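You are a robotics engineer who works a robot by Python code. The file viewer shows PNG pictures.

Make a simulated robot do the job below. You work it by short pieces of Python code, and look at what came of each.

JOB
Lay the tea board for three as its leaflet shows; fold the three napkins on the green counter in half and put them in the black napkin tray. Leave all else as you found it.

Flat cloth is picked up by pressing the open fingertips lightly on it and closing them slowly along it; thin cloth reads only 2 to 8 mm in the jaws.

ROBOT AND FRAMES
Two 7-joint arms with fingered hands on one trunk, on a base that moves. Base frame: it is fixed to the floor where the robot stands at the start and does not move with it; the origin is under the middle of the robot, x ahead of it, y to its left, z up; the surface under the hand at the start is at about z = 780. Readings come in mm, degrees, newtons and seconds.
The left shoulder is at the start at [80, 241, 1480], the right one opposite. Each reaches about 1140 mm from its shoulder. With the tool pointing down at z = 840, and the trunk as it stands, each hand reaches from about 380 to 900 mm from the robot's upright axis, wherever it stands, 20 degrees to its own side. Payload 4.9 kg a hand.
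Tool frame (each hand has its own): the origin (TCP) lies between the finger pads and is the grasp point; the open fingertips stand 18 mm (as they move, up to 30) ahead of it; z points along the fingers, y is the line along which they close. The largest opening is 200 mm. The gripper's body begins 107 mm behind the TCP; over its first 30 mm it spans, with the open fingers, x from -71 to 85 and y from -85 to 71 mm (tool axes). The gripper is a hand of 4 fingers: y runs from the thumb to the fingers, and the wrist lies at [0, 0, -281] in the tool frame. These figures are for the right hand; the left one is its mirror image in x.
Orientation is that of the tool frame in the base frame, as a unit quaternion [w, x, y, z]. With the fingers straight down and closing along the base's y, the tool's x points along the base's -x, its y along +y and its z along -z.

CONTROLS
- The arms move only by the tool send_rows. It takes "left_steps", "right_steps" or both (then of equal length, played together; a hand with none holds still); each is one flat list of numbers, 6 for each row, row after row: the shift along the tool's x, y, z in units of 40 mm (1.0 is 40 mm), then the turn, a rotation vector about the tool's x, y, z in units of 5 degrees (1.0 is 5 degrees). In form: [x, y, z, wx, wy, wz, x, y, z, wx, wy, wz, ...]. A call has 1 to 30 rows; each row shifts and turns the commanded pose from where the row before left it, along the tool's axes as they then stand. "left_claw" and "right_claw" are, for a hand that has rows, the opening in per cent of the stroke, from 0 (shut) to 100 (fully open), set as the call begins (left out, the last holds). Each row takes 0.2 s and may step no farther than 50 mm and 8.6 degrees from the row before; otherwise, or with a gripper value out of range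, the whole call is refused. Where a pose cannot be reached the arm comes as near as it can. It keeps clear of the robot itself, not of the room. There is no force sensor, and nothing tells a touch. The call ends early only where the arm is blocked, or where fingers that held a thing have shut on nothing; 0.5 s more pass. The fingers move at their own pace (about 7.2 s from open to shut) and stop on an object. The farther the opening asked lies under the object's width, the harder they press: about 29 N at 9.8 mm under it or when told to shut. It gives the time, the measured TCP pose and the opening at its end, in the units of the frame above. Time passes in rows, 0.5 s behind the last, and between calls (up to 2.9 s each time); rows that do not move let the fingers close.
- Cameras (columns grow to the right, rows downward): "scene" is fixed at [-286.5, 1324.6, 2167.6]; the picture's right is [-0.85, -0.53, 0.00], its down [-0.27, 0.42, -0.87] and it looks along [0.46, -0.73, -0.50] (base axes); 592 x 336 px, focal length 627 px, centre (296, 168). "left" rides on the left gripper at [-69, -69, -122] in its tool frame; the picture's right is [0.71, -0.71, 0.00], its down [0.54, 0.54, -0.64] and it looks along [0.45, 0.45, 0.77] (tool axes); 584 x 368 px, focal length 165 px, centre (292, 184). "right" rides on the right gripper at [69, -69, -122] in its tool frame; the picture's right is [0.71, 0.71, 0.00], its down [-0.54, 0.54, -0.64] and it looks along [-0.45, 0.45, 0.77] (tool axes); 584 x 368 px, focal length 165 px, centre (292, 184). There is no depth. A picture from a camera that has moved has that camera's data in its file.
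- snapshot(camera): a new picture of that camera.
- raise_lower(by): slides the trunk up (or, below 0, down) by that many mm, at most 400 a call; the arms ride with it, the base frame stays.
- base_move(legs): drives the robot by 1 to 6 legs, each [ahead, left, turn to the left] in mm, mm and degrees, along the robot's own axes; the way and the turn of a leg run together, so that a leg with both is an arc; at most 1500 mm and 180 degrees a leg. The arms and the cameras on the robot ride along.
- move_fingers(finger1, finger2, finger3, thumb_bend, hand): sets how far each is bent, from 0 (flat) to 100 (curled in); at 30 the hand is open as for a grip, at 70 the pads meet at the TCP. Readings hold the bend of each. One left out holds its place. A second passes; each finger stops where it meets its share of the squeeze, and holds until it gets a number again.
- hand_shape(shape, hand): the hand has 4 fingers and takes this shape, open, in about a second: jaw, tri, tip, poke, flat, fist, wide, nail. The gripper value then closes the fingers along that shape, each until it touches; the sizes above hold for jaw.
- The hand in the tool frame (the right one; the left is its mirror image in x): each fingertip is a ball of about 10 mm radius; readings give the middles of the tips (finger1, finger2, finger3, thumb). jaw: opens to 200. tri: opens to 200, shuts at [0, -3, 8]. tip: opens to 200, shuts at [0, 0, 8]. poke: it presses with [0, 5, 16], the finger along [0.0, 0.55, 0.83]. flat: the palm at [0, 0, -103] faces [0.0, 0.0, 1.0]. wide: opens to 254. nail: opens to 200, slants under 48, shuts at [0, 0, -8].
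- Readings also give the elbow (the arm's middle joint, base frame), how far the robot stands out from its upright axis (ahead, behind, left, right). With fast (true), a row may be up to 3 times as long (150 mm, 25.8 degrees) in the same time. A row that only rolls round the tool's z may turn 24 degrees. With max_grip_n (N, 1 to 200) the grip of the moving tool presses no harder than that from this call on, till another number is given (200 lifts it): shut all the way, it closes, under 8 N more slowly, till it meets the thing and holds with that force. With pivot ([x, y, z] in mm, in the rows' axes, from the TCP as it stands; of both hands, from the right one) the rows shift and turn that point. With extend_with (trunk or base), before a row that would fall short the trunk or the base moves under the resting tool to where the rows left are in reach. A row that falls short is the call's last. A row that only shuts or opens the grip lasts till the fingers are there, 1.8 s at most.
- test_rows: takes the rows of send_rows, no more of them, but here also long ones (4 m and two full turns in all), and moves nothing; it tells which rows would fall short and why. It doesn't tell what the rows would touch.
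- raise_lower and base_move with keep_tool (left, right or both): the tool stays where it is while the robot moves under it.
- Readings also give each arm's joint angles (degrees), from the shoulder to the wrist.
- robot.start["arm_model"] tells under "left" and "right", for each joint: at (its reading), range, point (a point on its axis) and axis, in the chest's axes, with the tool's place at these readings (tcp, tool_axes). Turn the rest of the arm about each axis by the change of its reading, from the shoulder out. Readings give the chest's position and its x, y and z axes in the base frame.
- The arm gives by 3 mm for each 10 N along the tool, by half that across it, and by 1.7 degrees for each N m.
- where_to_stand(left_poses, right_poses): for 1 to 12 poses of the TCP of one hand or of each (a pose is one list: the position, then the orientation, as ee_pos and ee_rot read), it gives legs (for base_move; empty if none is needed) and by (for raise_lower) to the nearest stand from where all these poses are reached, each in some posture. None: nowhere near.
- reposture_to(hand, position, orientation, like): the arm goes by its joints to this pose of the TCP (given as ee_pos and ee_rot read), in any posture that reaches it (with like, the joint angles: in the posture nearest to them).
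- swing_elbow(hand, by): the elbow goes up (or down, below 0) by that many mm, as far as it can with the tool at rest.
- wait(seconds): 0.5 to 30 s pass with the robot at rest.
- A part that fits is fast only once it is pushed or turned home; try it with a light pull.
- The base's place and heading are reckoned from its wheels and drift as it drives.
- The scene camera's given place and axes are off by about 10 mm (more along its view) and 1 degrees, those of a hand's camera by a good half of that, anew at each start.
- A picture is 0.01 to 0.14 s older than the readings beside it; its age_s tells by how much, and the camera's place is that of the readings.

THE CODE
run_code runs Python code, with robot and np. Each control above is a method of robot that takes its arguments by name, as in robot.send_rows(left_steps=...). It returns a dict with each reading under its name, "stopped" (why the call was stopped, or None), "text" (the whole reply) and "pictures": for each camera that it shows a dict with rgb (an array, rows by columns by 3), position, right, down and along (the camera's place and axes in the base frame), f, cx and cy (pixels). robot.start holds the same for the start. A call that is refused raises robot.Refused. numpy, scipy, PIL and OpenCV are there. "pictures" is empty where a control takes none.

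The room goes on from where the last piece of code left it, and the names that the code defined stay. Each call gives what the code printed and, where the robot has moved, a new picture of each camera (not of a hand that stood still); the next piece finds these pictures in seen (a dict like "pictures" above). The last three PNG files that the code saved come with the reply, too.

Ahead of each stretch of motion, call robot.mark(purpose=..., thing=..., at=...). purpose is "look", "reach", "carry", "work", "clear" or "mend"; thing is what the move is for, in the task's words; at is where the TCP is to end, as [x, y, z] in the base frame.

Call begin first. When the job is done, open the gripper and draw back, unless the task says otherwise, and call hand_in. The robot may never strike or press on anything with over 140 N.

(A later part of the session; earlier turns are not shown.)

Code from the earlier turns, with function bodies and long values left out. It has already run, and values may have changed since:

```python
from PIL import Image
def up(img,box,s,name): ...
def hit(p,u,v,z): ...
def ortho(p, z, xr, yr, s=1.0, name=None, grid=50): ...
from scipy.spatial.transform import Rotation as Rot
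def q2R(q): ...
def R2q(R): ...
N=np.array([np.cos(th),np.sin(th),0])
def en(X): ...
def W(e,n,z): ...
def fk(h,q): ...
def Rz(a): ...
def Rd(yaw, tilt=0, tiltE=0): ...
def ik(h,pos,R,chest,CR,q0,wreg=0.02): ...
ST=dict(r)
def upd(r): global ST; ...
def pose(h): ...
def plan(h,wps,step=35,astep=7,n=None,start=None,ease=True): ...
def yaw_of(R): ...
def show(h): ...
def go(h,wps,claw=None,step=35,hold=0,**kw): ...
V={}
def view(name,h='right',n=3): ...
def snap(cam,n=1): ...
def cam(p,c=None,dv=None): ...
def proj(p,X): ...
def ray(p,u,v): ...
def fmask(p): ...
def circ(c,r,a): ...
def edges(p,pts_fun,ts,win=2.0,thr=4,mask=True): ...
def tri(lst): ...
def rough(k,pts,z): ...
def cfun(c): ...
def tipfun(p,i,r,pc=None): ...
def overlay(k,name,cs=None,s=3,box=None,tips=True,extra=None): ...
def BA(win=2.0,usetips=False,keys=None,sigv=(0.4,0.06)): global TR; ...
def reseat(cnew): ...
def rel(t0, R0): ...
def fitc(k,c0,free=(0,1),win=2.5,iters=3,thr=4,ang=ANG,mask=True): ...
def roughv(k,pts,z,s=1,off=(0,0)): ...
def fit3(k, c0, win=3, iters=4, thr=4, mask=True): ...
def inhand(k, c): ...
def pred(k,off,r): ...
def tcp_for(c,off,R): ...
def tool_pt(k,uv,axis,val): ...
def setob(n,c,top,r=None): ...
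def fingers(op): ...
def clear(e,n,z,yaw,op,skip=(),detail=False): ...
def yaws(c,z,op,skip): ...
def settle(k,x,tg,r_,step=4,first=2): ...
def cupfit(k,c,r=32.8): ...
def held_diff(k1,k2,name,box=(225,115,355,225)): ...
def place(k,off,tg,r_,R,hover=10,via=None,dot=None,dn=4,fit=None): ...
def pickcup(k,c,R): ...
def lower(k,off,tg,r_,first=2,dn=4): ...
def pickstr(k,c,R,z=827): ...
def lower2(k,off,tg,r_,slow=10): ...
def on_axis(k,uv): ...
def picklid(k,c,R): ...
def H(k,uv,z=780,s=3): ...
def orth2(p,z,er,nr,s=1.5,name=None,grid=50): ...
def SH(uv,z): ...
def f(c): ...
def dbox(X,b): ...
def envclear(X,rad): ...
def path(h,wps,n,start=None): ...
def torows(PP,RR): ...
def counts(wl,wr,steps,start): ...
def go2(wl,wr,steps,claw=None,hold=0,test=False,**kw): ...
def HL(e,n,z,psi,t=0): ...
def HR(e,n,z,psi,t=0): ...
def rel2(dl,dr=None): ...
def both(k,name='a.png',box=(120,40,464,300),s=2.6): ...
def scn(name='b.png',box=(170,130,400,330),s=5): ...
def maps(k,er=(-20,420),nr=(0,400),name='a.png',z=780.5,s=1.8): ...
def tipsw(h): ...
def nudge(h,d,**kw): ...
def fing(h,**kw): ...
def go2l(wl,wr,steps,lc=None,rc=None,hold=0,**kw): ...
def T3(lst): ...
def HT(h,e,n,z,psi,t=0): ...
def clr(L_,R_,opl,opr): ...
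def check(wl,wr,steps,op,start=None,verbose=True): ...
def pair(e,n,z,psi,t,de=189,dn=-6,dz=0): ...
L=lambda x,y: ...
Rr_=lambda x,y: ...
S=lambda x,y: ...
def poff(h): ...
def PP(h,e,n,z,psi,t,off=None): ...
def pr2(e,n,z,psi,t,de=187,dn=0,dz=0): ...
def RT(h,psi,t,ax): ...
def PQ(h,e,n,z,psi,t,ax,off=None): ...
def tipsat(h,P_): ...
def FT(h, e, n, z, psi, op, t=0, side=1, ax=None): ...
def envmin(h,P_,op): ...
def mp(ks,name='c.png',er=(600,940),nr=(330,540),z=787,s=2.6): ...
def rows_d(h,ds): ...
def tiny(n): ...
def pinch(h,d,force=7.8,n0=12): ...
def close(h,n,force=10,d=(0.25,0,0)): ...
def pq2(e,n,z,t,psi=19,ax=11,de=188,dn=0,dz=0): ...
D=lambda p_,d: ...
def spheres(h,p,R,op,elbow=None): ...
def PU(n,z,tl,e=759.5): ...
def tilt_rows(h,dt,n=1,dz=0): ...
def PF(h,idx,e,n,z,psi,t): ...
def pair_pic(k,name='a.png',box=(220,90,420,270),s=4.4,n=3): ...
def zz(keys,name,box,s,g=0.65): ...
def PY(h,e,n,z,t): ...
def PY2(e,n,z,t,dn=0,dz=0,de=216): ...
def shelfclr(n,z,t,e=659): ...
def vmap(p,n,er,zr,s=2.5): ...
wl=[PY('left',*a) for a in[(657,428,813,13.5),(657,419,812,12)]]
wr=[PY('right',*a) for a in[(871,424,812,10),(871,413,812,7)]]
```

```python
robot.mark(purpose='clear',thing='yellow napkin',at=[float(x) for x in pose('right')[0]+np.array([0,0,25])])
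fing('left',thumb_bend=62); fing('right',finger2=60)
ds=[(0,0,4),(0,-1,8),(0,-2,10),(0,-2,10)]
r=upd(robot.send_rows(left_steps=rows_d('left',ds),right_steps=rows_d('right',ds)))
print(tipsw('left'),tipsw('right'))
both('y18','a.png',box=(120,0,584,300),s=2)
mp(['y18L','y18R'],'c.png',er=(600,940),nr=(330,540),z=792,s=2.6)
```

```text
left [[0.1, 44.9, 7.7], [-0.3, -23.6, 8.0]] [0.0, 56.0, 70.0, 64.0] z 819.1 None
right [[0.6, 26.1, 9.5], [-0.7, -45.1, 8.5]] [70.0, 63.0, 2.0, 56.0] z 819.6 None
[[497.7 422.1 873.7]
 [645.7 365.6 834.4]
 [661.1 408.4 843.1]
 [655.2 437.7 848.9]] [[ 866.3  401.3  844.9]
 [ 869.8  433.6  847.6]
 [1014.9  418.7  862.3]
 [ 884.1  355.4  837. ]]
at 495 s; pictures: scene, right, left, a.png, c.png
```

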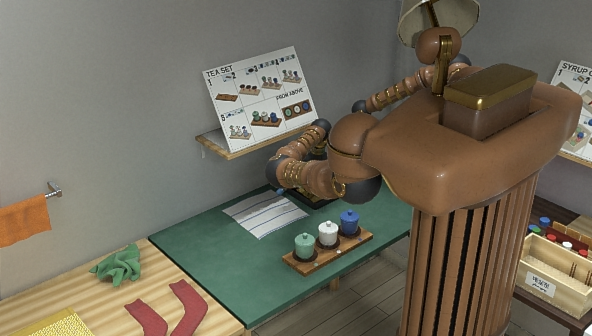

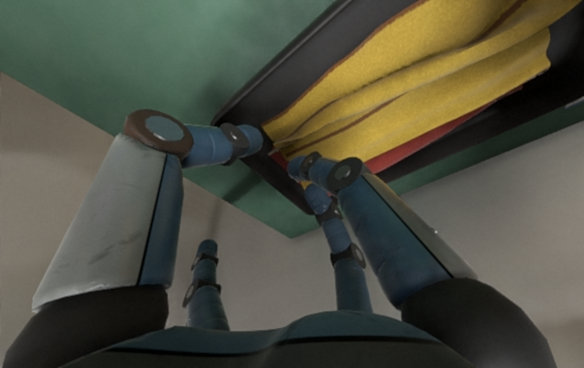

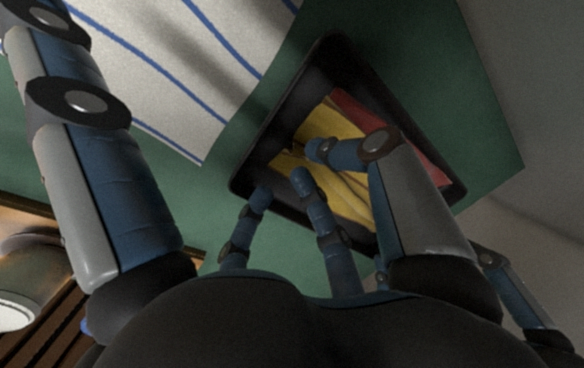

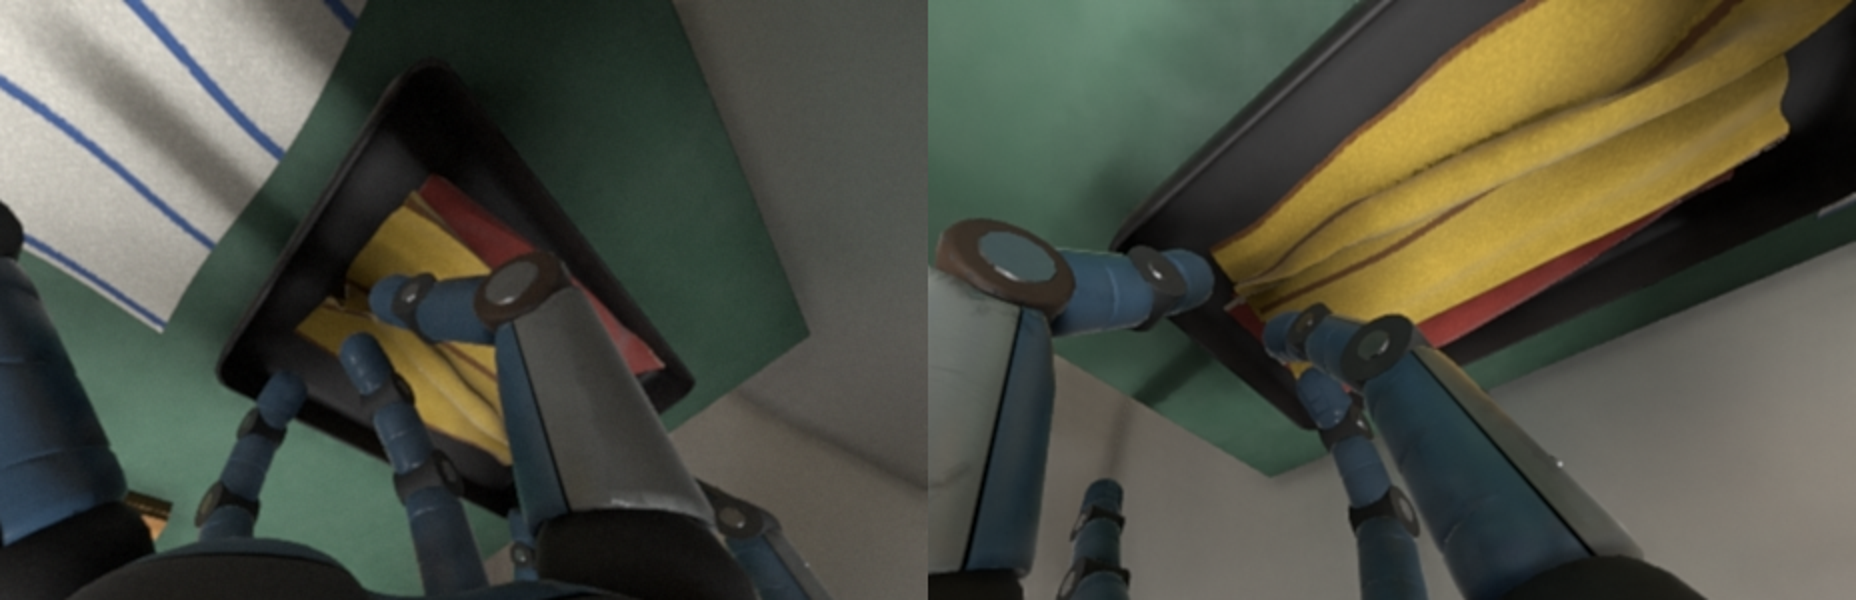

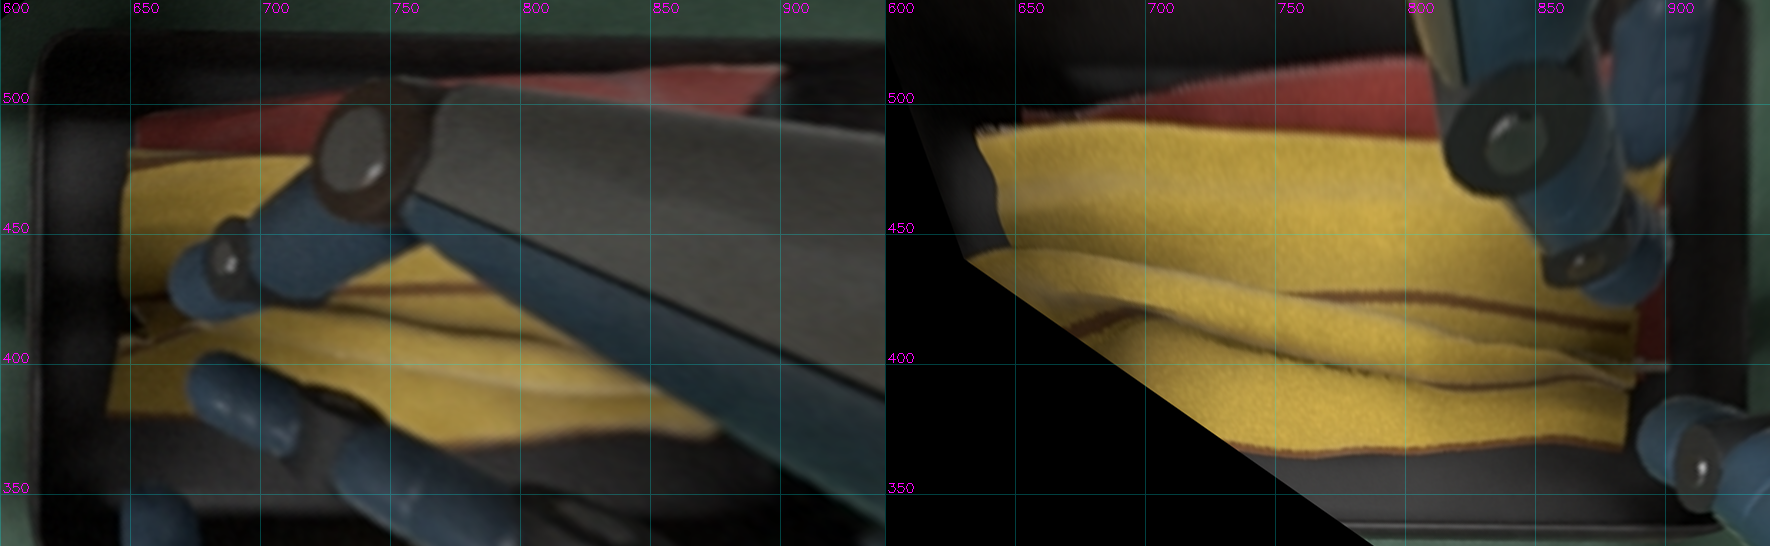

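```python
def HS(h,e,n,z,psi,t,side):
    p,R=HT(h,e,n,z,psi,t)
    return (p,Rot.from_rotvec(N*np.radians(side)).as_matrix()@R)
a=HS('right',795,400,802,0,2.5,4); print(en(a[0]+a[1]@np.array([0,0,-281.])))
wl=[HT('left',570,372,890,-12,8),HT('left',358,345,880,-19,0)]
wr=[HS('right',860,399,856,7,6,1),HS('right',795,400,838,0,2.5,4)]
T=check(wl,wr,[30,30],(20,25))
st={'left':wl[-1],'right':wr[-1]}
T=check([wl[-1]]*2,[a,HS('right',795,420,802,0,1.4,4)],[10,10],(20,25),start=st)
T=check([wl[-1]],[HS('right',795,420,802,0,1.4,4)],[10],(20,65),start={'left':wl[-1],'right':HS('right',795,418,802,0,1.4,4)})
print(go2(wl,wr,[30,30],test=True)[:200])
```

```text
[ 814.6  387.7 1082. ]
rows [4, 8] {('left', 'shelf'): (14.5, 0)} hands [-22, -27, -13, 2, 21, 38, 55, 72, 90, 109, 128, 148, 168] {'left': [31.0, 62.0, -86.0, 94.0, 62.0, -95.0, -139.0], 'right': [48.0, 91.0, -123.0, 84.0, 98.0, -53.0, 33.0]}
rows [4, 2] {('right', 'trN'): (0.2, 4), ('right', 'trR'): (2.6, 4)} hands [168, 170, 172, 174, 177, 183, 188] {'left': [31.0, 64.0, -88.0, 94.0, 64.0, -94.0, -138.0], 'right': [45.0, 87.0, -123.0, 76.0, 99.0, -54.0, 29.0]}
rows [1] {('right', 'trN'): (2.1, 0), ('right', 'trR'): (2.7, 1)} hands [187, 188] {'left': [31.0, 64.0, -88.0, 94.0, 64.0, -94.0, -138.0], 'right': [45.0, 87.0, -123.0, 76.0, 99.0, -54.0, 29.0]}
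every row is in reach
left fingertips at the last pose, as now bent (base frame): [[926.0, -132.0, 901.0], [801.0, -232.0, 871.0], [832.0, -266.0, 871.0], [862.0, -275.0, 871.0]]
right fingertips at t
at 495 s; pictures: scene
```

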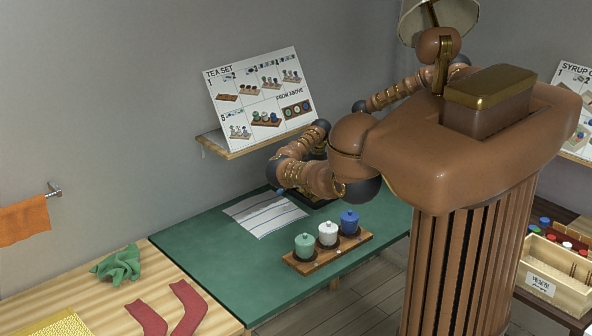

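```python
wl=[HT('left',570,372,890,-12,8),HT('left',358,345,880,-19,0)]
wr=[HS('right',868,399,856,7,6,1),HS('right',798,400,845,0,2.5,4)]
robot.mark(purpose='mend',thing='yellow napkin',at=[float(x) for x in wr[-1][0]])
go2(wl,wr,[25,25],claw=(10,12.5),hold=4)
print(ST['left_fingertips'],ST['right_fingertips'])
view('y19R'); view('y19L','left')
Image.fromarray(V['y19R']['rgb']).resize((1460,920),Image.BICUBIC).save('a.png')
mp(['y19R'],'c.png',er=(600,940),nr=(330,540),z=792,s=4)
p=snap('scene',4); Image.fromarray(p['rgb'][165:225,280:360]).resize((1120,840),Image.BICUBIC).save('b.png')
```

```text
left t 498.4 enz [358.4 344.  879.8] yaw 71.1 zaxis [0.001, 0.001, -1.0] open 19.9 q [31.8, 61.8, -86.1, 95.1, 61.9, -95.5, -138.4] stopped None
right t 498.4 enz [797.6 400.  845.5] yaw -89.8 zaxis [-0.074, 0.045, -0.996] open 25.7 q [49.1, 92.1, -122.2, 86.0, 97.2, -53.3, 33.8] stopped None
[[-146.4, 0.5, -13.2], [0.2, 19.6, 8.1], [145.2, 0.4, -12.4], [-0.2, -19.5, 7.5]] [[21.5, -0.1, 7.6], [-0.2, 21.7, 7.6], [-21.9, 0.9, 7.5], [-0.6, -22.1, 7.2]]
at 498 s; pictures: scene, right, left, a.png, c.png, b.png
```

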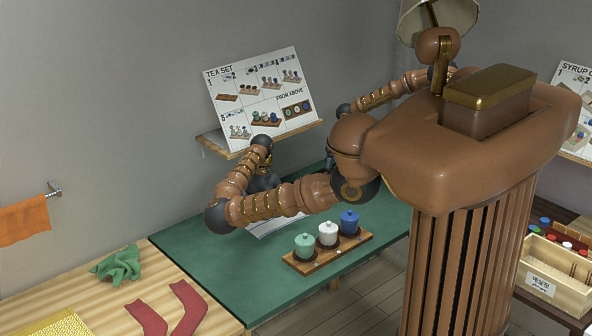

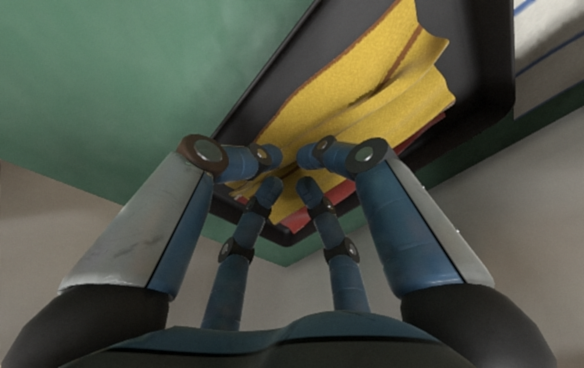

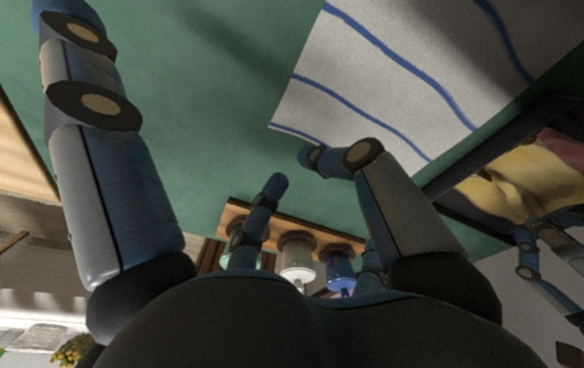

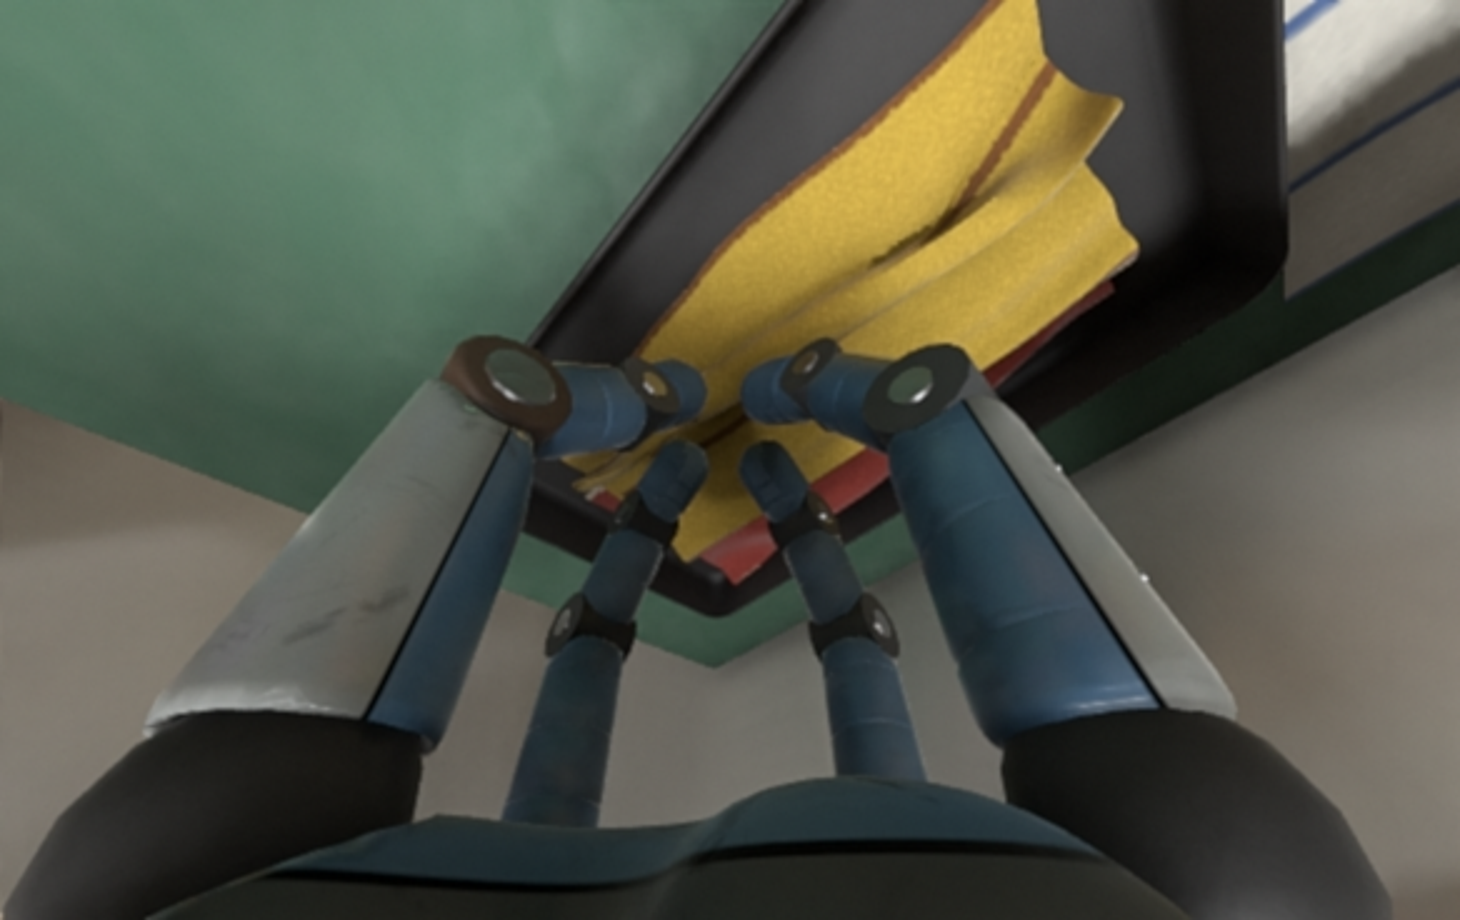

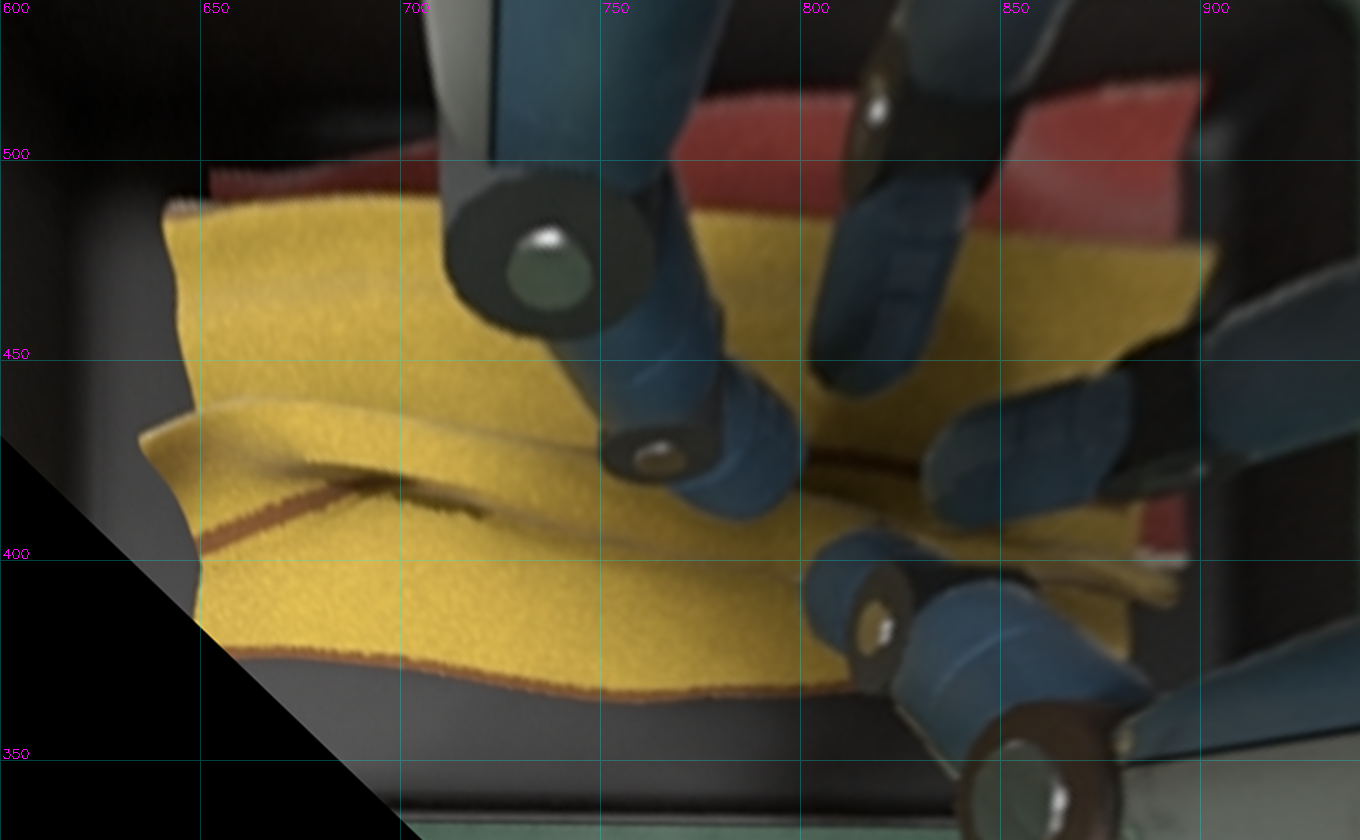

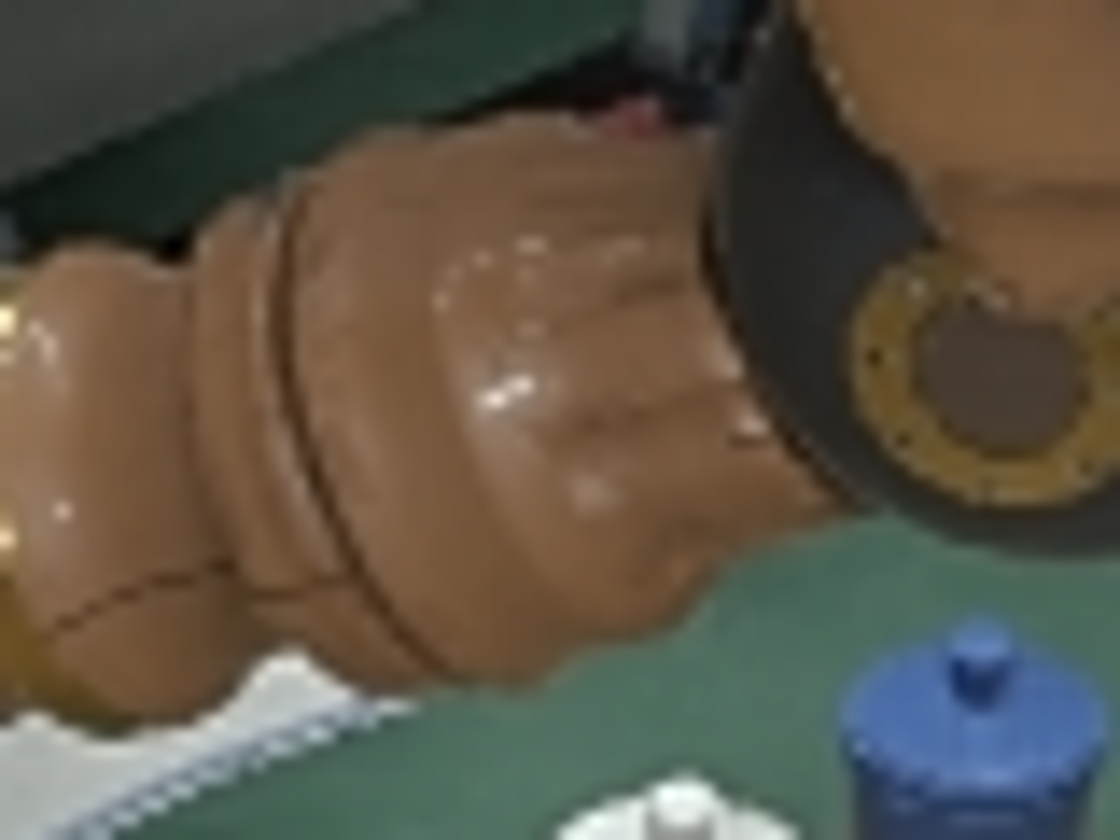

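```python
upd(robot.hand_shape(shape='tip',hand='right'))
print(ST['right_fingertips'])
robot.mark(purpose='mend',thing='yellow napkin',at=[float(x) for x in HS('right',798,403,802,0,2.5,4)[0]])
go('right',[(*HS('right',798,403,838,0,2.5,4),10)],claw=14,hold=1)
for i in range(6):
    if abs(ST['right_fingertips'][1][1])<27: break
    upd(robot.send_rows(right_steps=[0.]*6*5)); print(ST['right_fingertips'])
print(tipsw('right'))
```

```text
[[136.8, -0.1, -6.3], [-0.2, 108.7, 9.5], [-133.8, 0.2, -3.1], [-0.1, -107.9, 9.9]]
right t 500.4 enz [798.1 402.6 837.9] yaw -89.8 zaxis [-0.068, 0.039, -0.997] open 159.5 q [48.4, 91.3, -122.3, 84.5, 97.1, -53.8, 33.3] stopped None
[[145.9, 0.4, -13.2], [-0.1, 24.8, 8.1], [-144.6, -0.3, -10.1], [-0.3, -28.0, 9.4]]
[[653.4 402.3 861. ]
 [797.6 427.9 830.7]
 [943.  402.5 838. ]
 [797.8 375.2 827.3]]
at 502 s; pictures: scene, right
```

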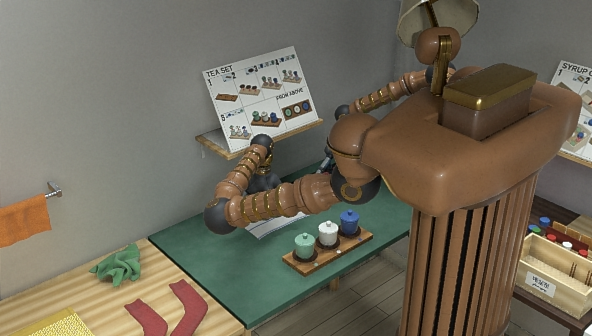

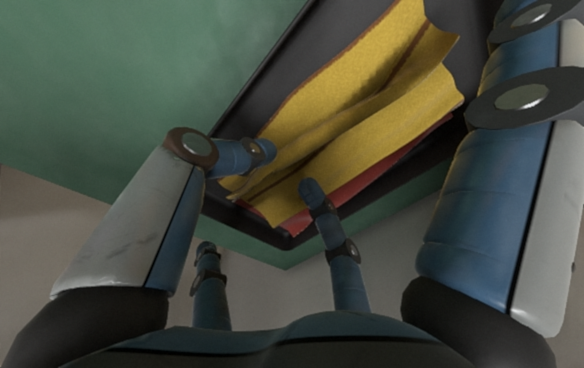

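```python
robot.mark(purpose='mend',thing='yellow napkin',at=[float(x) for x in HS('right',798,423,802,0,1.4,4)[0]])
go('right',[(*HS('right',798,403,808,0,2.5,4),12),(*HS('right',798,403,802,0,2.5,4),3)])
print(tipsw('right'),ST['right_fingertips'])
view('y20R'); 
for k in range(1,5):
    go('right',[(*HS('right',798,403+5*k,802,0,2.5-0.28*k,4),5)],claw=14+5*k)
    print(tipsw('right')[[1,3]].tolist())
view('y21R')
zz(['y20R','y21R'],'a.png',(190,0,490,260),3,0.8)
mp(['y21R'],'c.png',er=(600,940),nr=(330,540),z=792,s=4)
```

```text
right t 503.6 enz [797.9 403.1 804.4] yaw -90.3 zaxis [-0.069, 0.044, -0.997] open 27.3 q [47.3, 88.7, -124.1, 81.9, 96.0, -51.6, 33.2] stopped None
[[653.3 403.7 827.7]
 [797.6 426.9 797.5]
 [942.9 401.5 804.4]
 [797.7 380.9 795.9]] [[145.9, 0.4, -13.2], [0.0, 23.5, 8.0], [-144.6, -0.3, -10.1], [-0.5, -22.5, 7.5]]
right t 504.6 enz [797.7 408.6 803.5] yaw -89.9 zaxis [-0.07, 0.037, -0.997] open 40.6 q [46.7, 88.1, -123.6, 80.3, 96.7, -52.4, 31.7] stopped None
[[797.3806329611865, 437.3062959439036, 796.4612481204362], [796.9520062430818, 379.91922097781725, 795.0648577834202]]
right t 505.2 enz [798.9 412.6 802.6] yaw -90.0 zaxis [-0.063, 0.029, -0.998] open 47.6 q [46.0, 87.9, -123.4, 79.0, 97.1, -53.2, 31.2] stopped None
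[[799.2181571629578, 443.43850856162214, 796.1715151006476], [798.5810665317961, 383.02073521372046, 795.9332312168647]]
right t 506.2 enz [798.1 417.8 802.7] yaw -89.9 zaxis [-0.074, 0.028, -0.997] open 60.8 q [45.8, 87.2, -122.7, 77.6, 97.9, -53.8, 29.6] stopped None
[[798.3226828050147, 453.5989859983115, 796.7580971913063], [797.9484438435896, 382.08733211633415, 796.1983613035541]]
right t 507.5 enz [797.6 425.6 802.6] yaw -90.1 zaxis [-0.066, 0.032, -0.997] open 69.0 q [44.7, 87.5, -123.2, 76.3, 98.7, -53.5, 29.4] stopped None
[[796.3533258037465, 468.0958125022516, 796.9191448990513], [797.525630670217, 387.28983685321674, 795.6621641085655]]
at 508 s; pictures: scene, right, a.png, c.png
```

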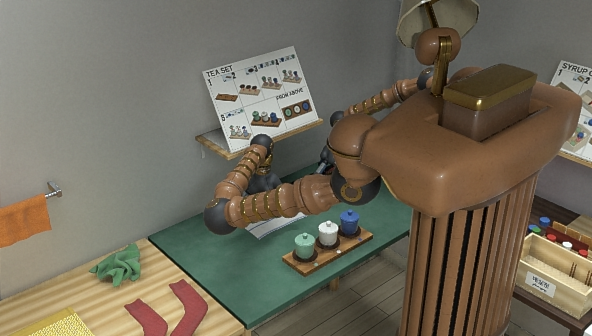

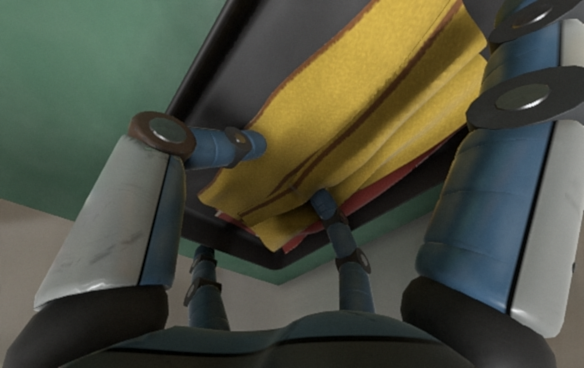

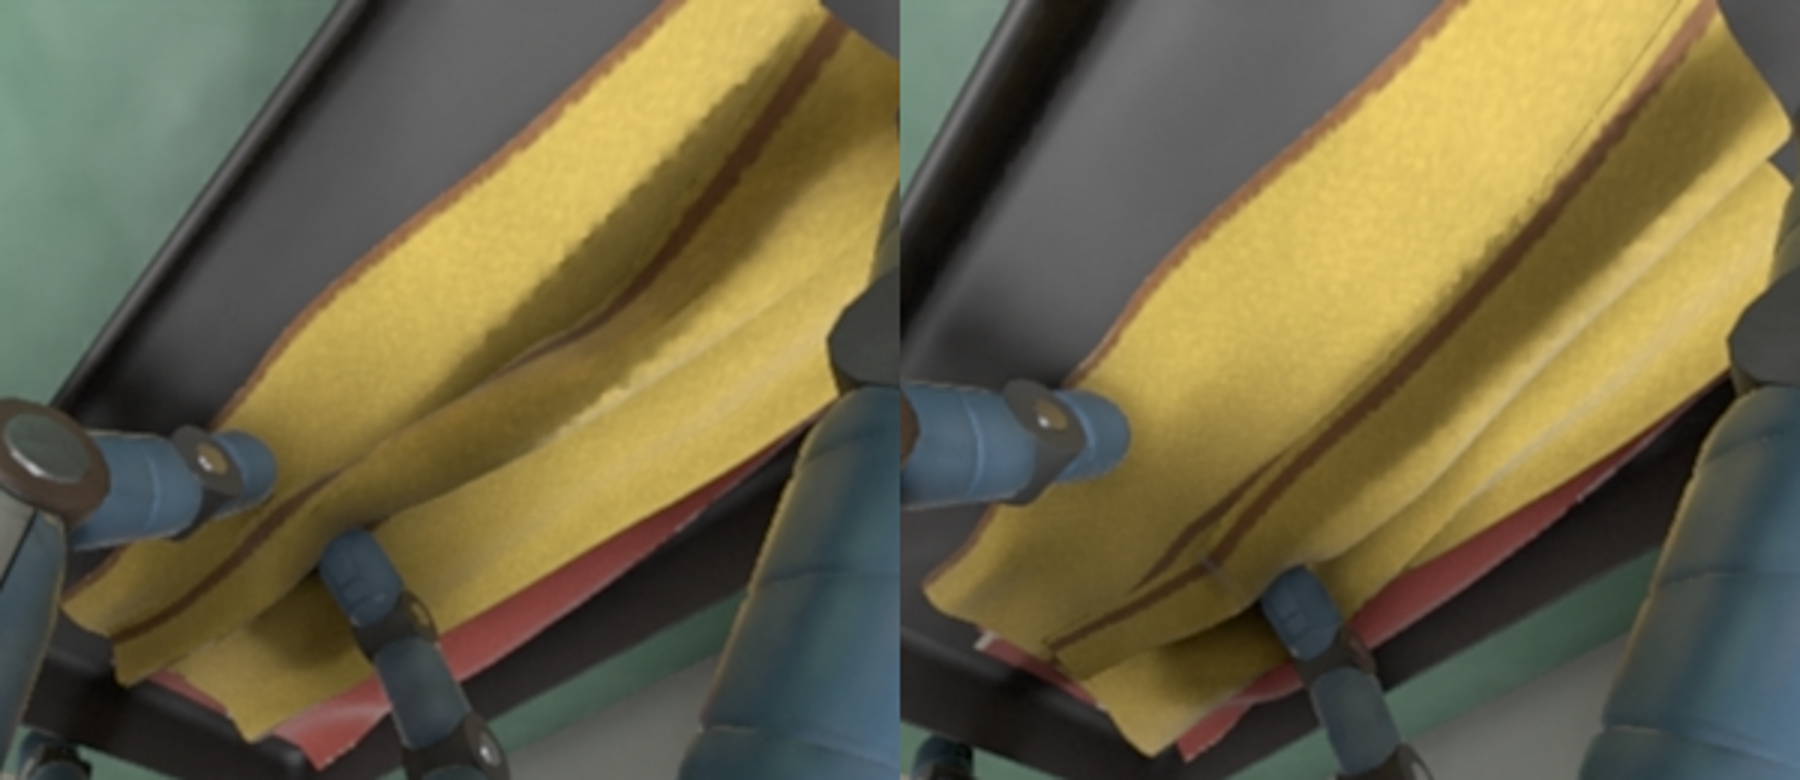

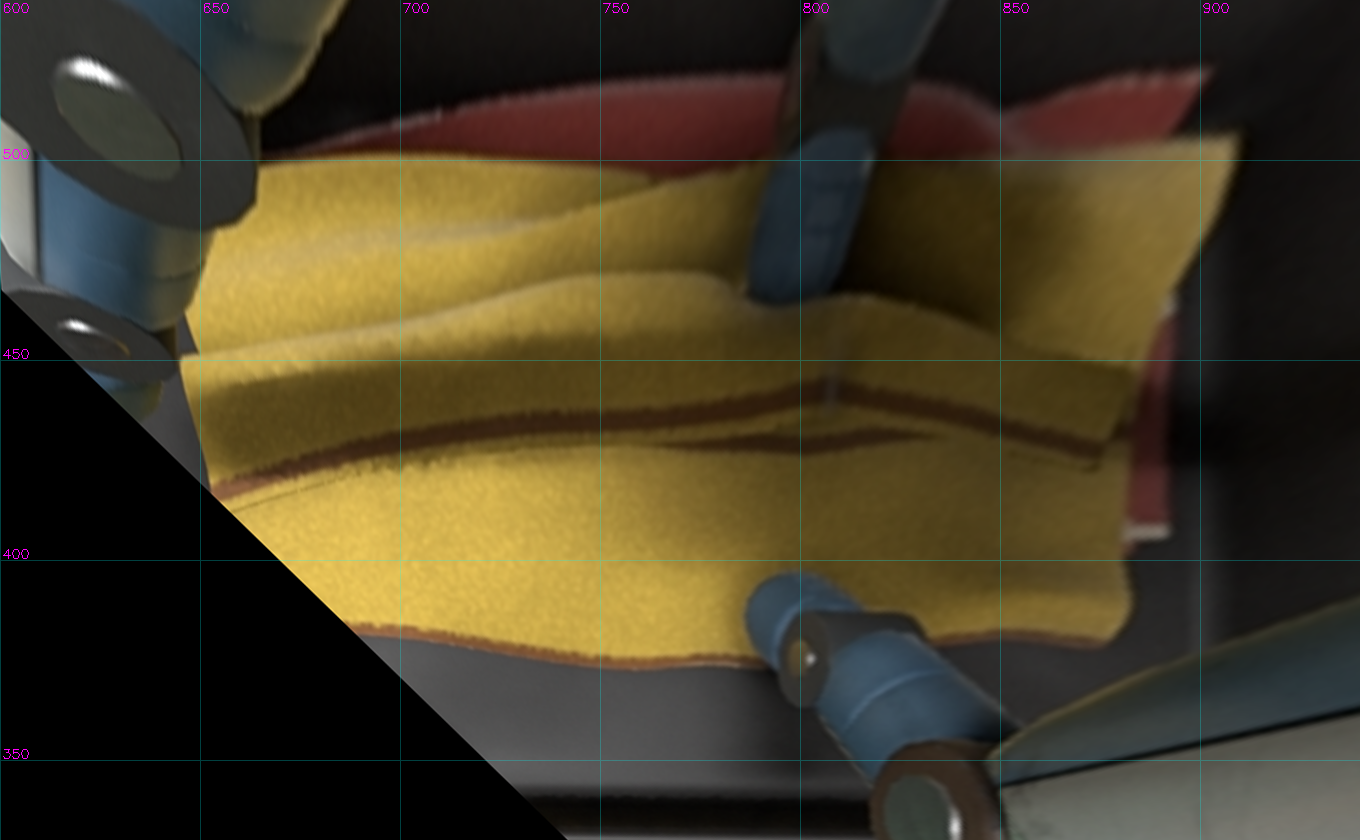

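```python
robot.mark(purpose='mend',thing='yellow napkin',at=[float(x) for x in HS('right',800,455,832,0,0,4)[0]])
go('right',[(*HS('right',798,424,822,0,1,4),8),(*HS('right',800,445,835,0,0.5,4),14)])
print(tipsw('right'))
view('y22R'); view('y22L','left')
zz(['y22R'],'a.png',(190,0,490,260),4,0.8)
mp(['y22R'],'c.png',er=(600,940),nr=(330,540),z=792,s=4)
zz(['y22L'],'b.png',(420,80,584,260),6,0.8)
```

```text
right t 509.2 enz [799.8 442.9 829.7] yaw -90.1 zaxis [-0.077, 0.007, -0.997] open 66.7 q [43.7, 88.3, -120.8, 73.1, 102.2, -57.5, 26.0] stopped None
[[655.4 442.2 854.9]
 [799.3 485.3 822.5]
 [946.4 441.9 831. ]
 [799.  400.5 821. ]]
at 509 s; pictures: scene, right, a.png, c.png, b.png
```

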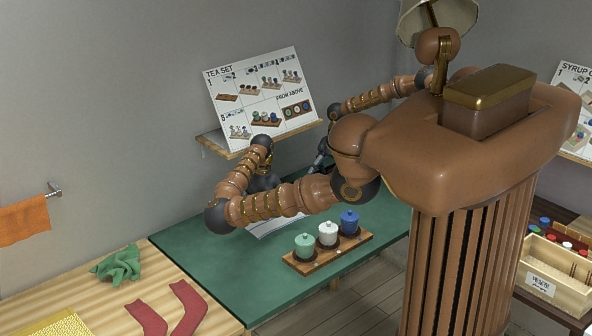

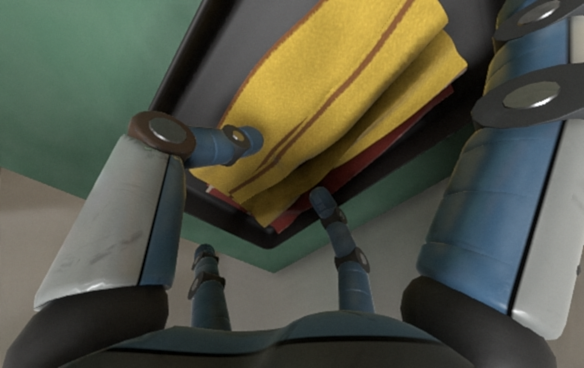

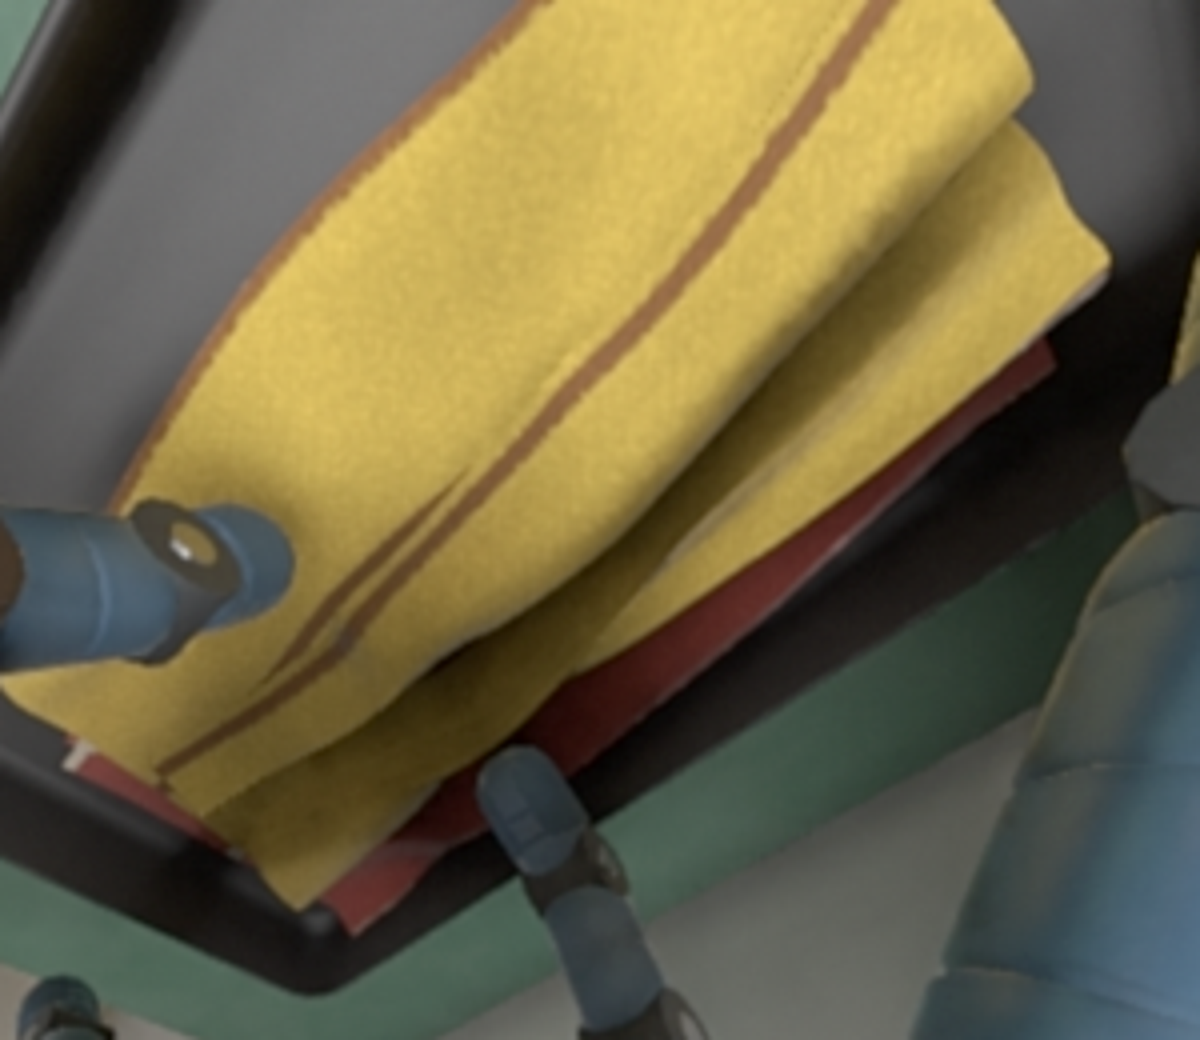

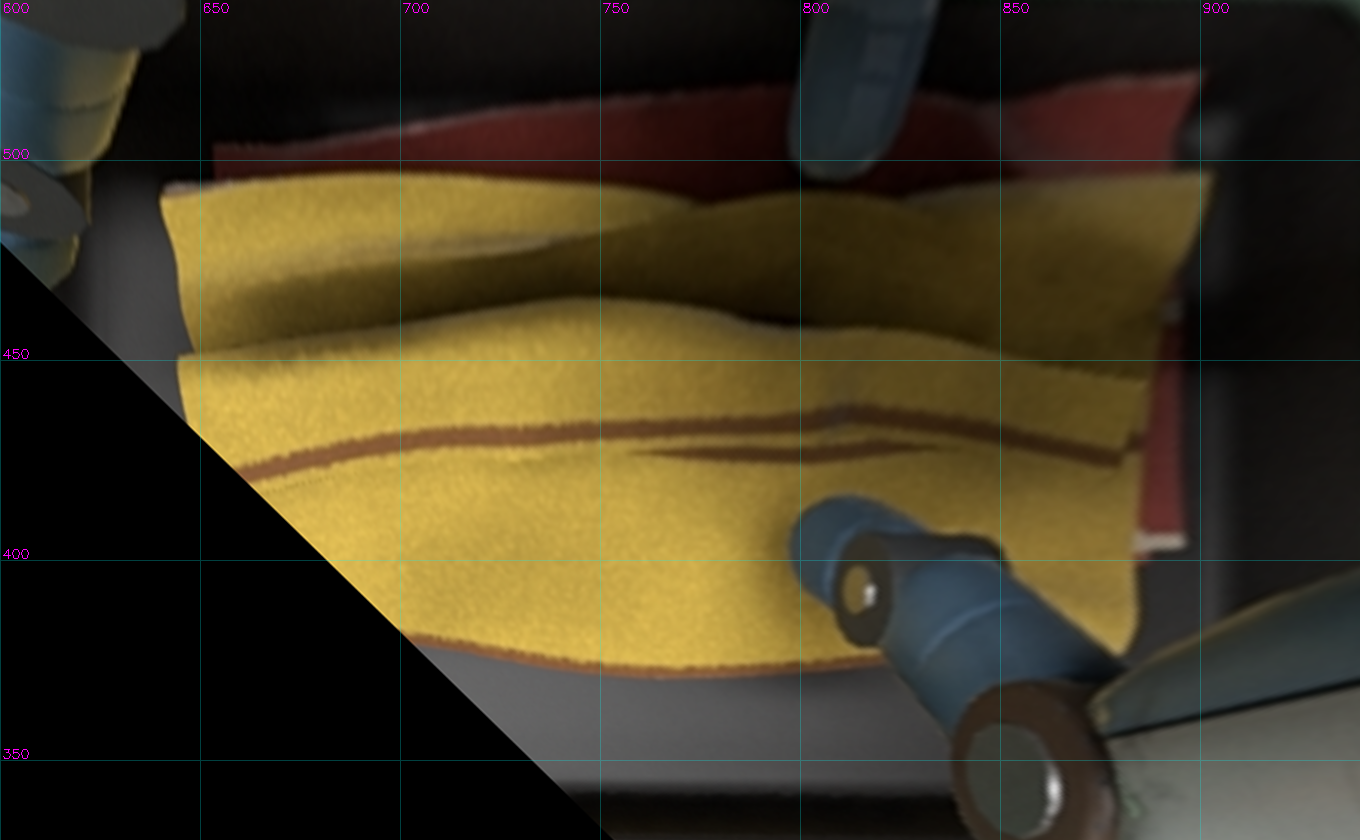

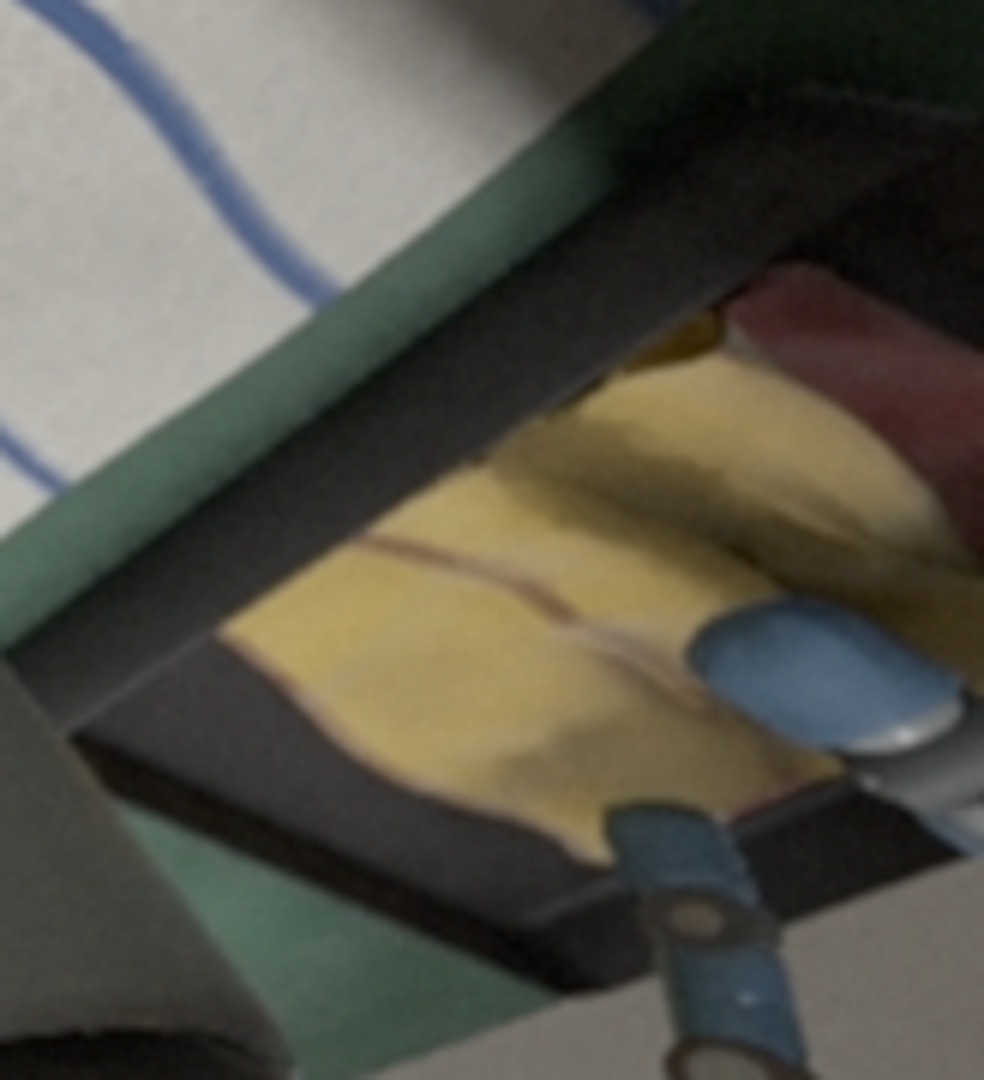

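```python
robot.mark(purpose='mend',thing='yellow napkin',at=[float(x) for x in HS('right',798,435,802,0,0.7,4)[0]])
go('right',[(*HS('right',798,446,830,0,0,4),5)],claw=14,hold=3)
go('right',[(*HS('right',798,448,826,0,0,4),6),(*HS('right',798,460,809,0,0,4),7),(*HS('right',798,462,803,0,0,4),3)])
print(tipsw('right')[[1,3]].tolist())
view('y23R')
for k in range(1,4):
    go('right',[(*HS('right',798,462-5*k,803-0.2*k,0,0.12*k,4),5)],claw=14+5*k)
    print(np.round(tipsw('right')[[1,3]],1).tolist())
view('y24R')
mp(['y23R','y24R'],'c.png',er=(600,940),nr=(330,540),z=792,s=2.7)
```

```text
right t 510.4 enz [798.3 445.6 830.2] yaw -89.7 zaxis [-0.072, 0.001, -0.997] open 32.0 q [43.0, 88.2, -120.7, 72.1, 102.4, -58.2, 25.3] stopped None
right t 512.1 enz [798.  462.8 804.8] yaw -90.2 zaxis [-0.067, 0.0, -0.998] open 28.1 q [40.3, 84.6, -120.0, 65.3, 102.1, -58.7, 22.7] stopped None
[[797.5831283167731, 486.0544063724513, 796.8137786141549], [796.8155403013318, 439.05647004232964, 796.3503248965283]]
right t 513.0 enz [797.8 457.1 803.4] yaw -90.2 zaxis [-0.068, 0.006, -0.998] open 42.9 q [40.8, 85.2, -121.1, 67.0, 102.2, -57.4, 23.6] stopped None
[[798.1, 484.7, 796.5], [796.7, 428.5, 796.5]]
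right t 514.2 enz [798.  452.1 803.6] yaw -89.6 zaxis [-0.069, 0.001, -0.998] open 50.7 q [41.3, 85.4, -121.2, 67.9, 102.0, -57.6, 23.5] stopped None
[[797.9, 484.0, 796.7], [797.6, 419.8, 797.5]]
right t 515.4 enz [797.8 447.3 803.1] yaw -90.2 zaxis [-0.072, 0.007, -0.997] open 58.1 q [42.1, 85.6, -121.3, 69.4, 101.4, -56.9, 24.8] stopped None
[[796.4, 484.2, 796.3], [797.6, 412.5, 797.5]]
at 517 s; pictures: scene, right, c.png
```

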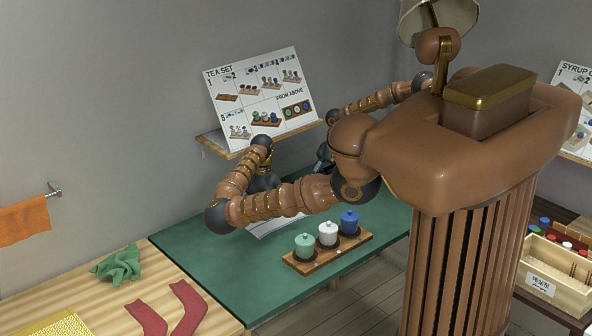

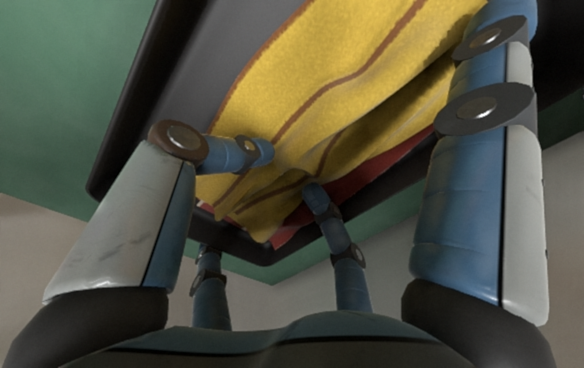

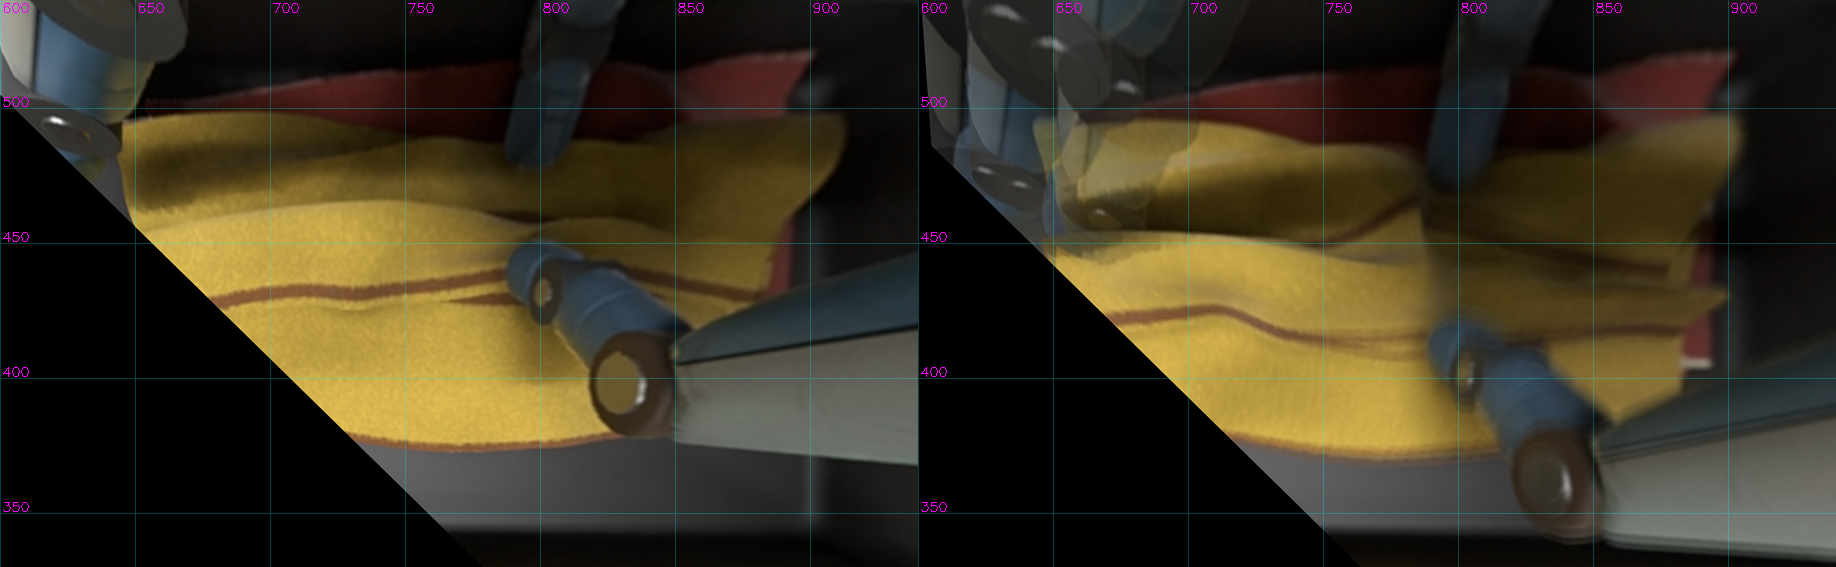

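```python
print(ST['right_fingertips'],ST['right_bend'],ST['stopped'])
print(ST['text'][:1500] if 'text' in ST else '')
view('y25R')
zz(['y25R'],'a.png',(150,0,584,300),3.3,0.8)
mp(['y25R'],'c.png',er=(600,940),nr=(330,540),z=792,s=4)
```

```text
[[146.0, -0.1, -13.1], [1.0, 36.9, 7.1], [-146.9, 0.2, -13.0], [-0.3, -34.8, 5.4]] [0.0, 60.0, 0.0, 59.0] None
taken
at 517 s; pictures: a.png, c.png
```

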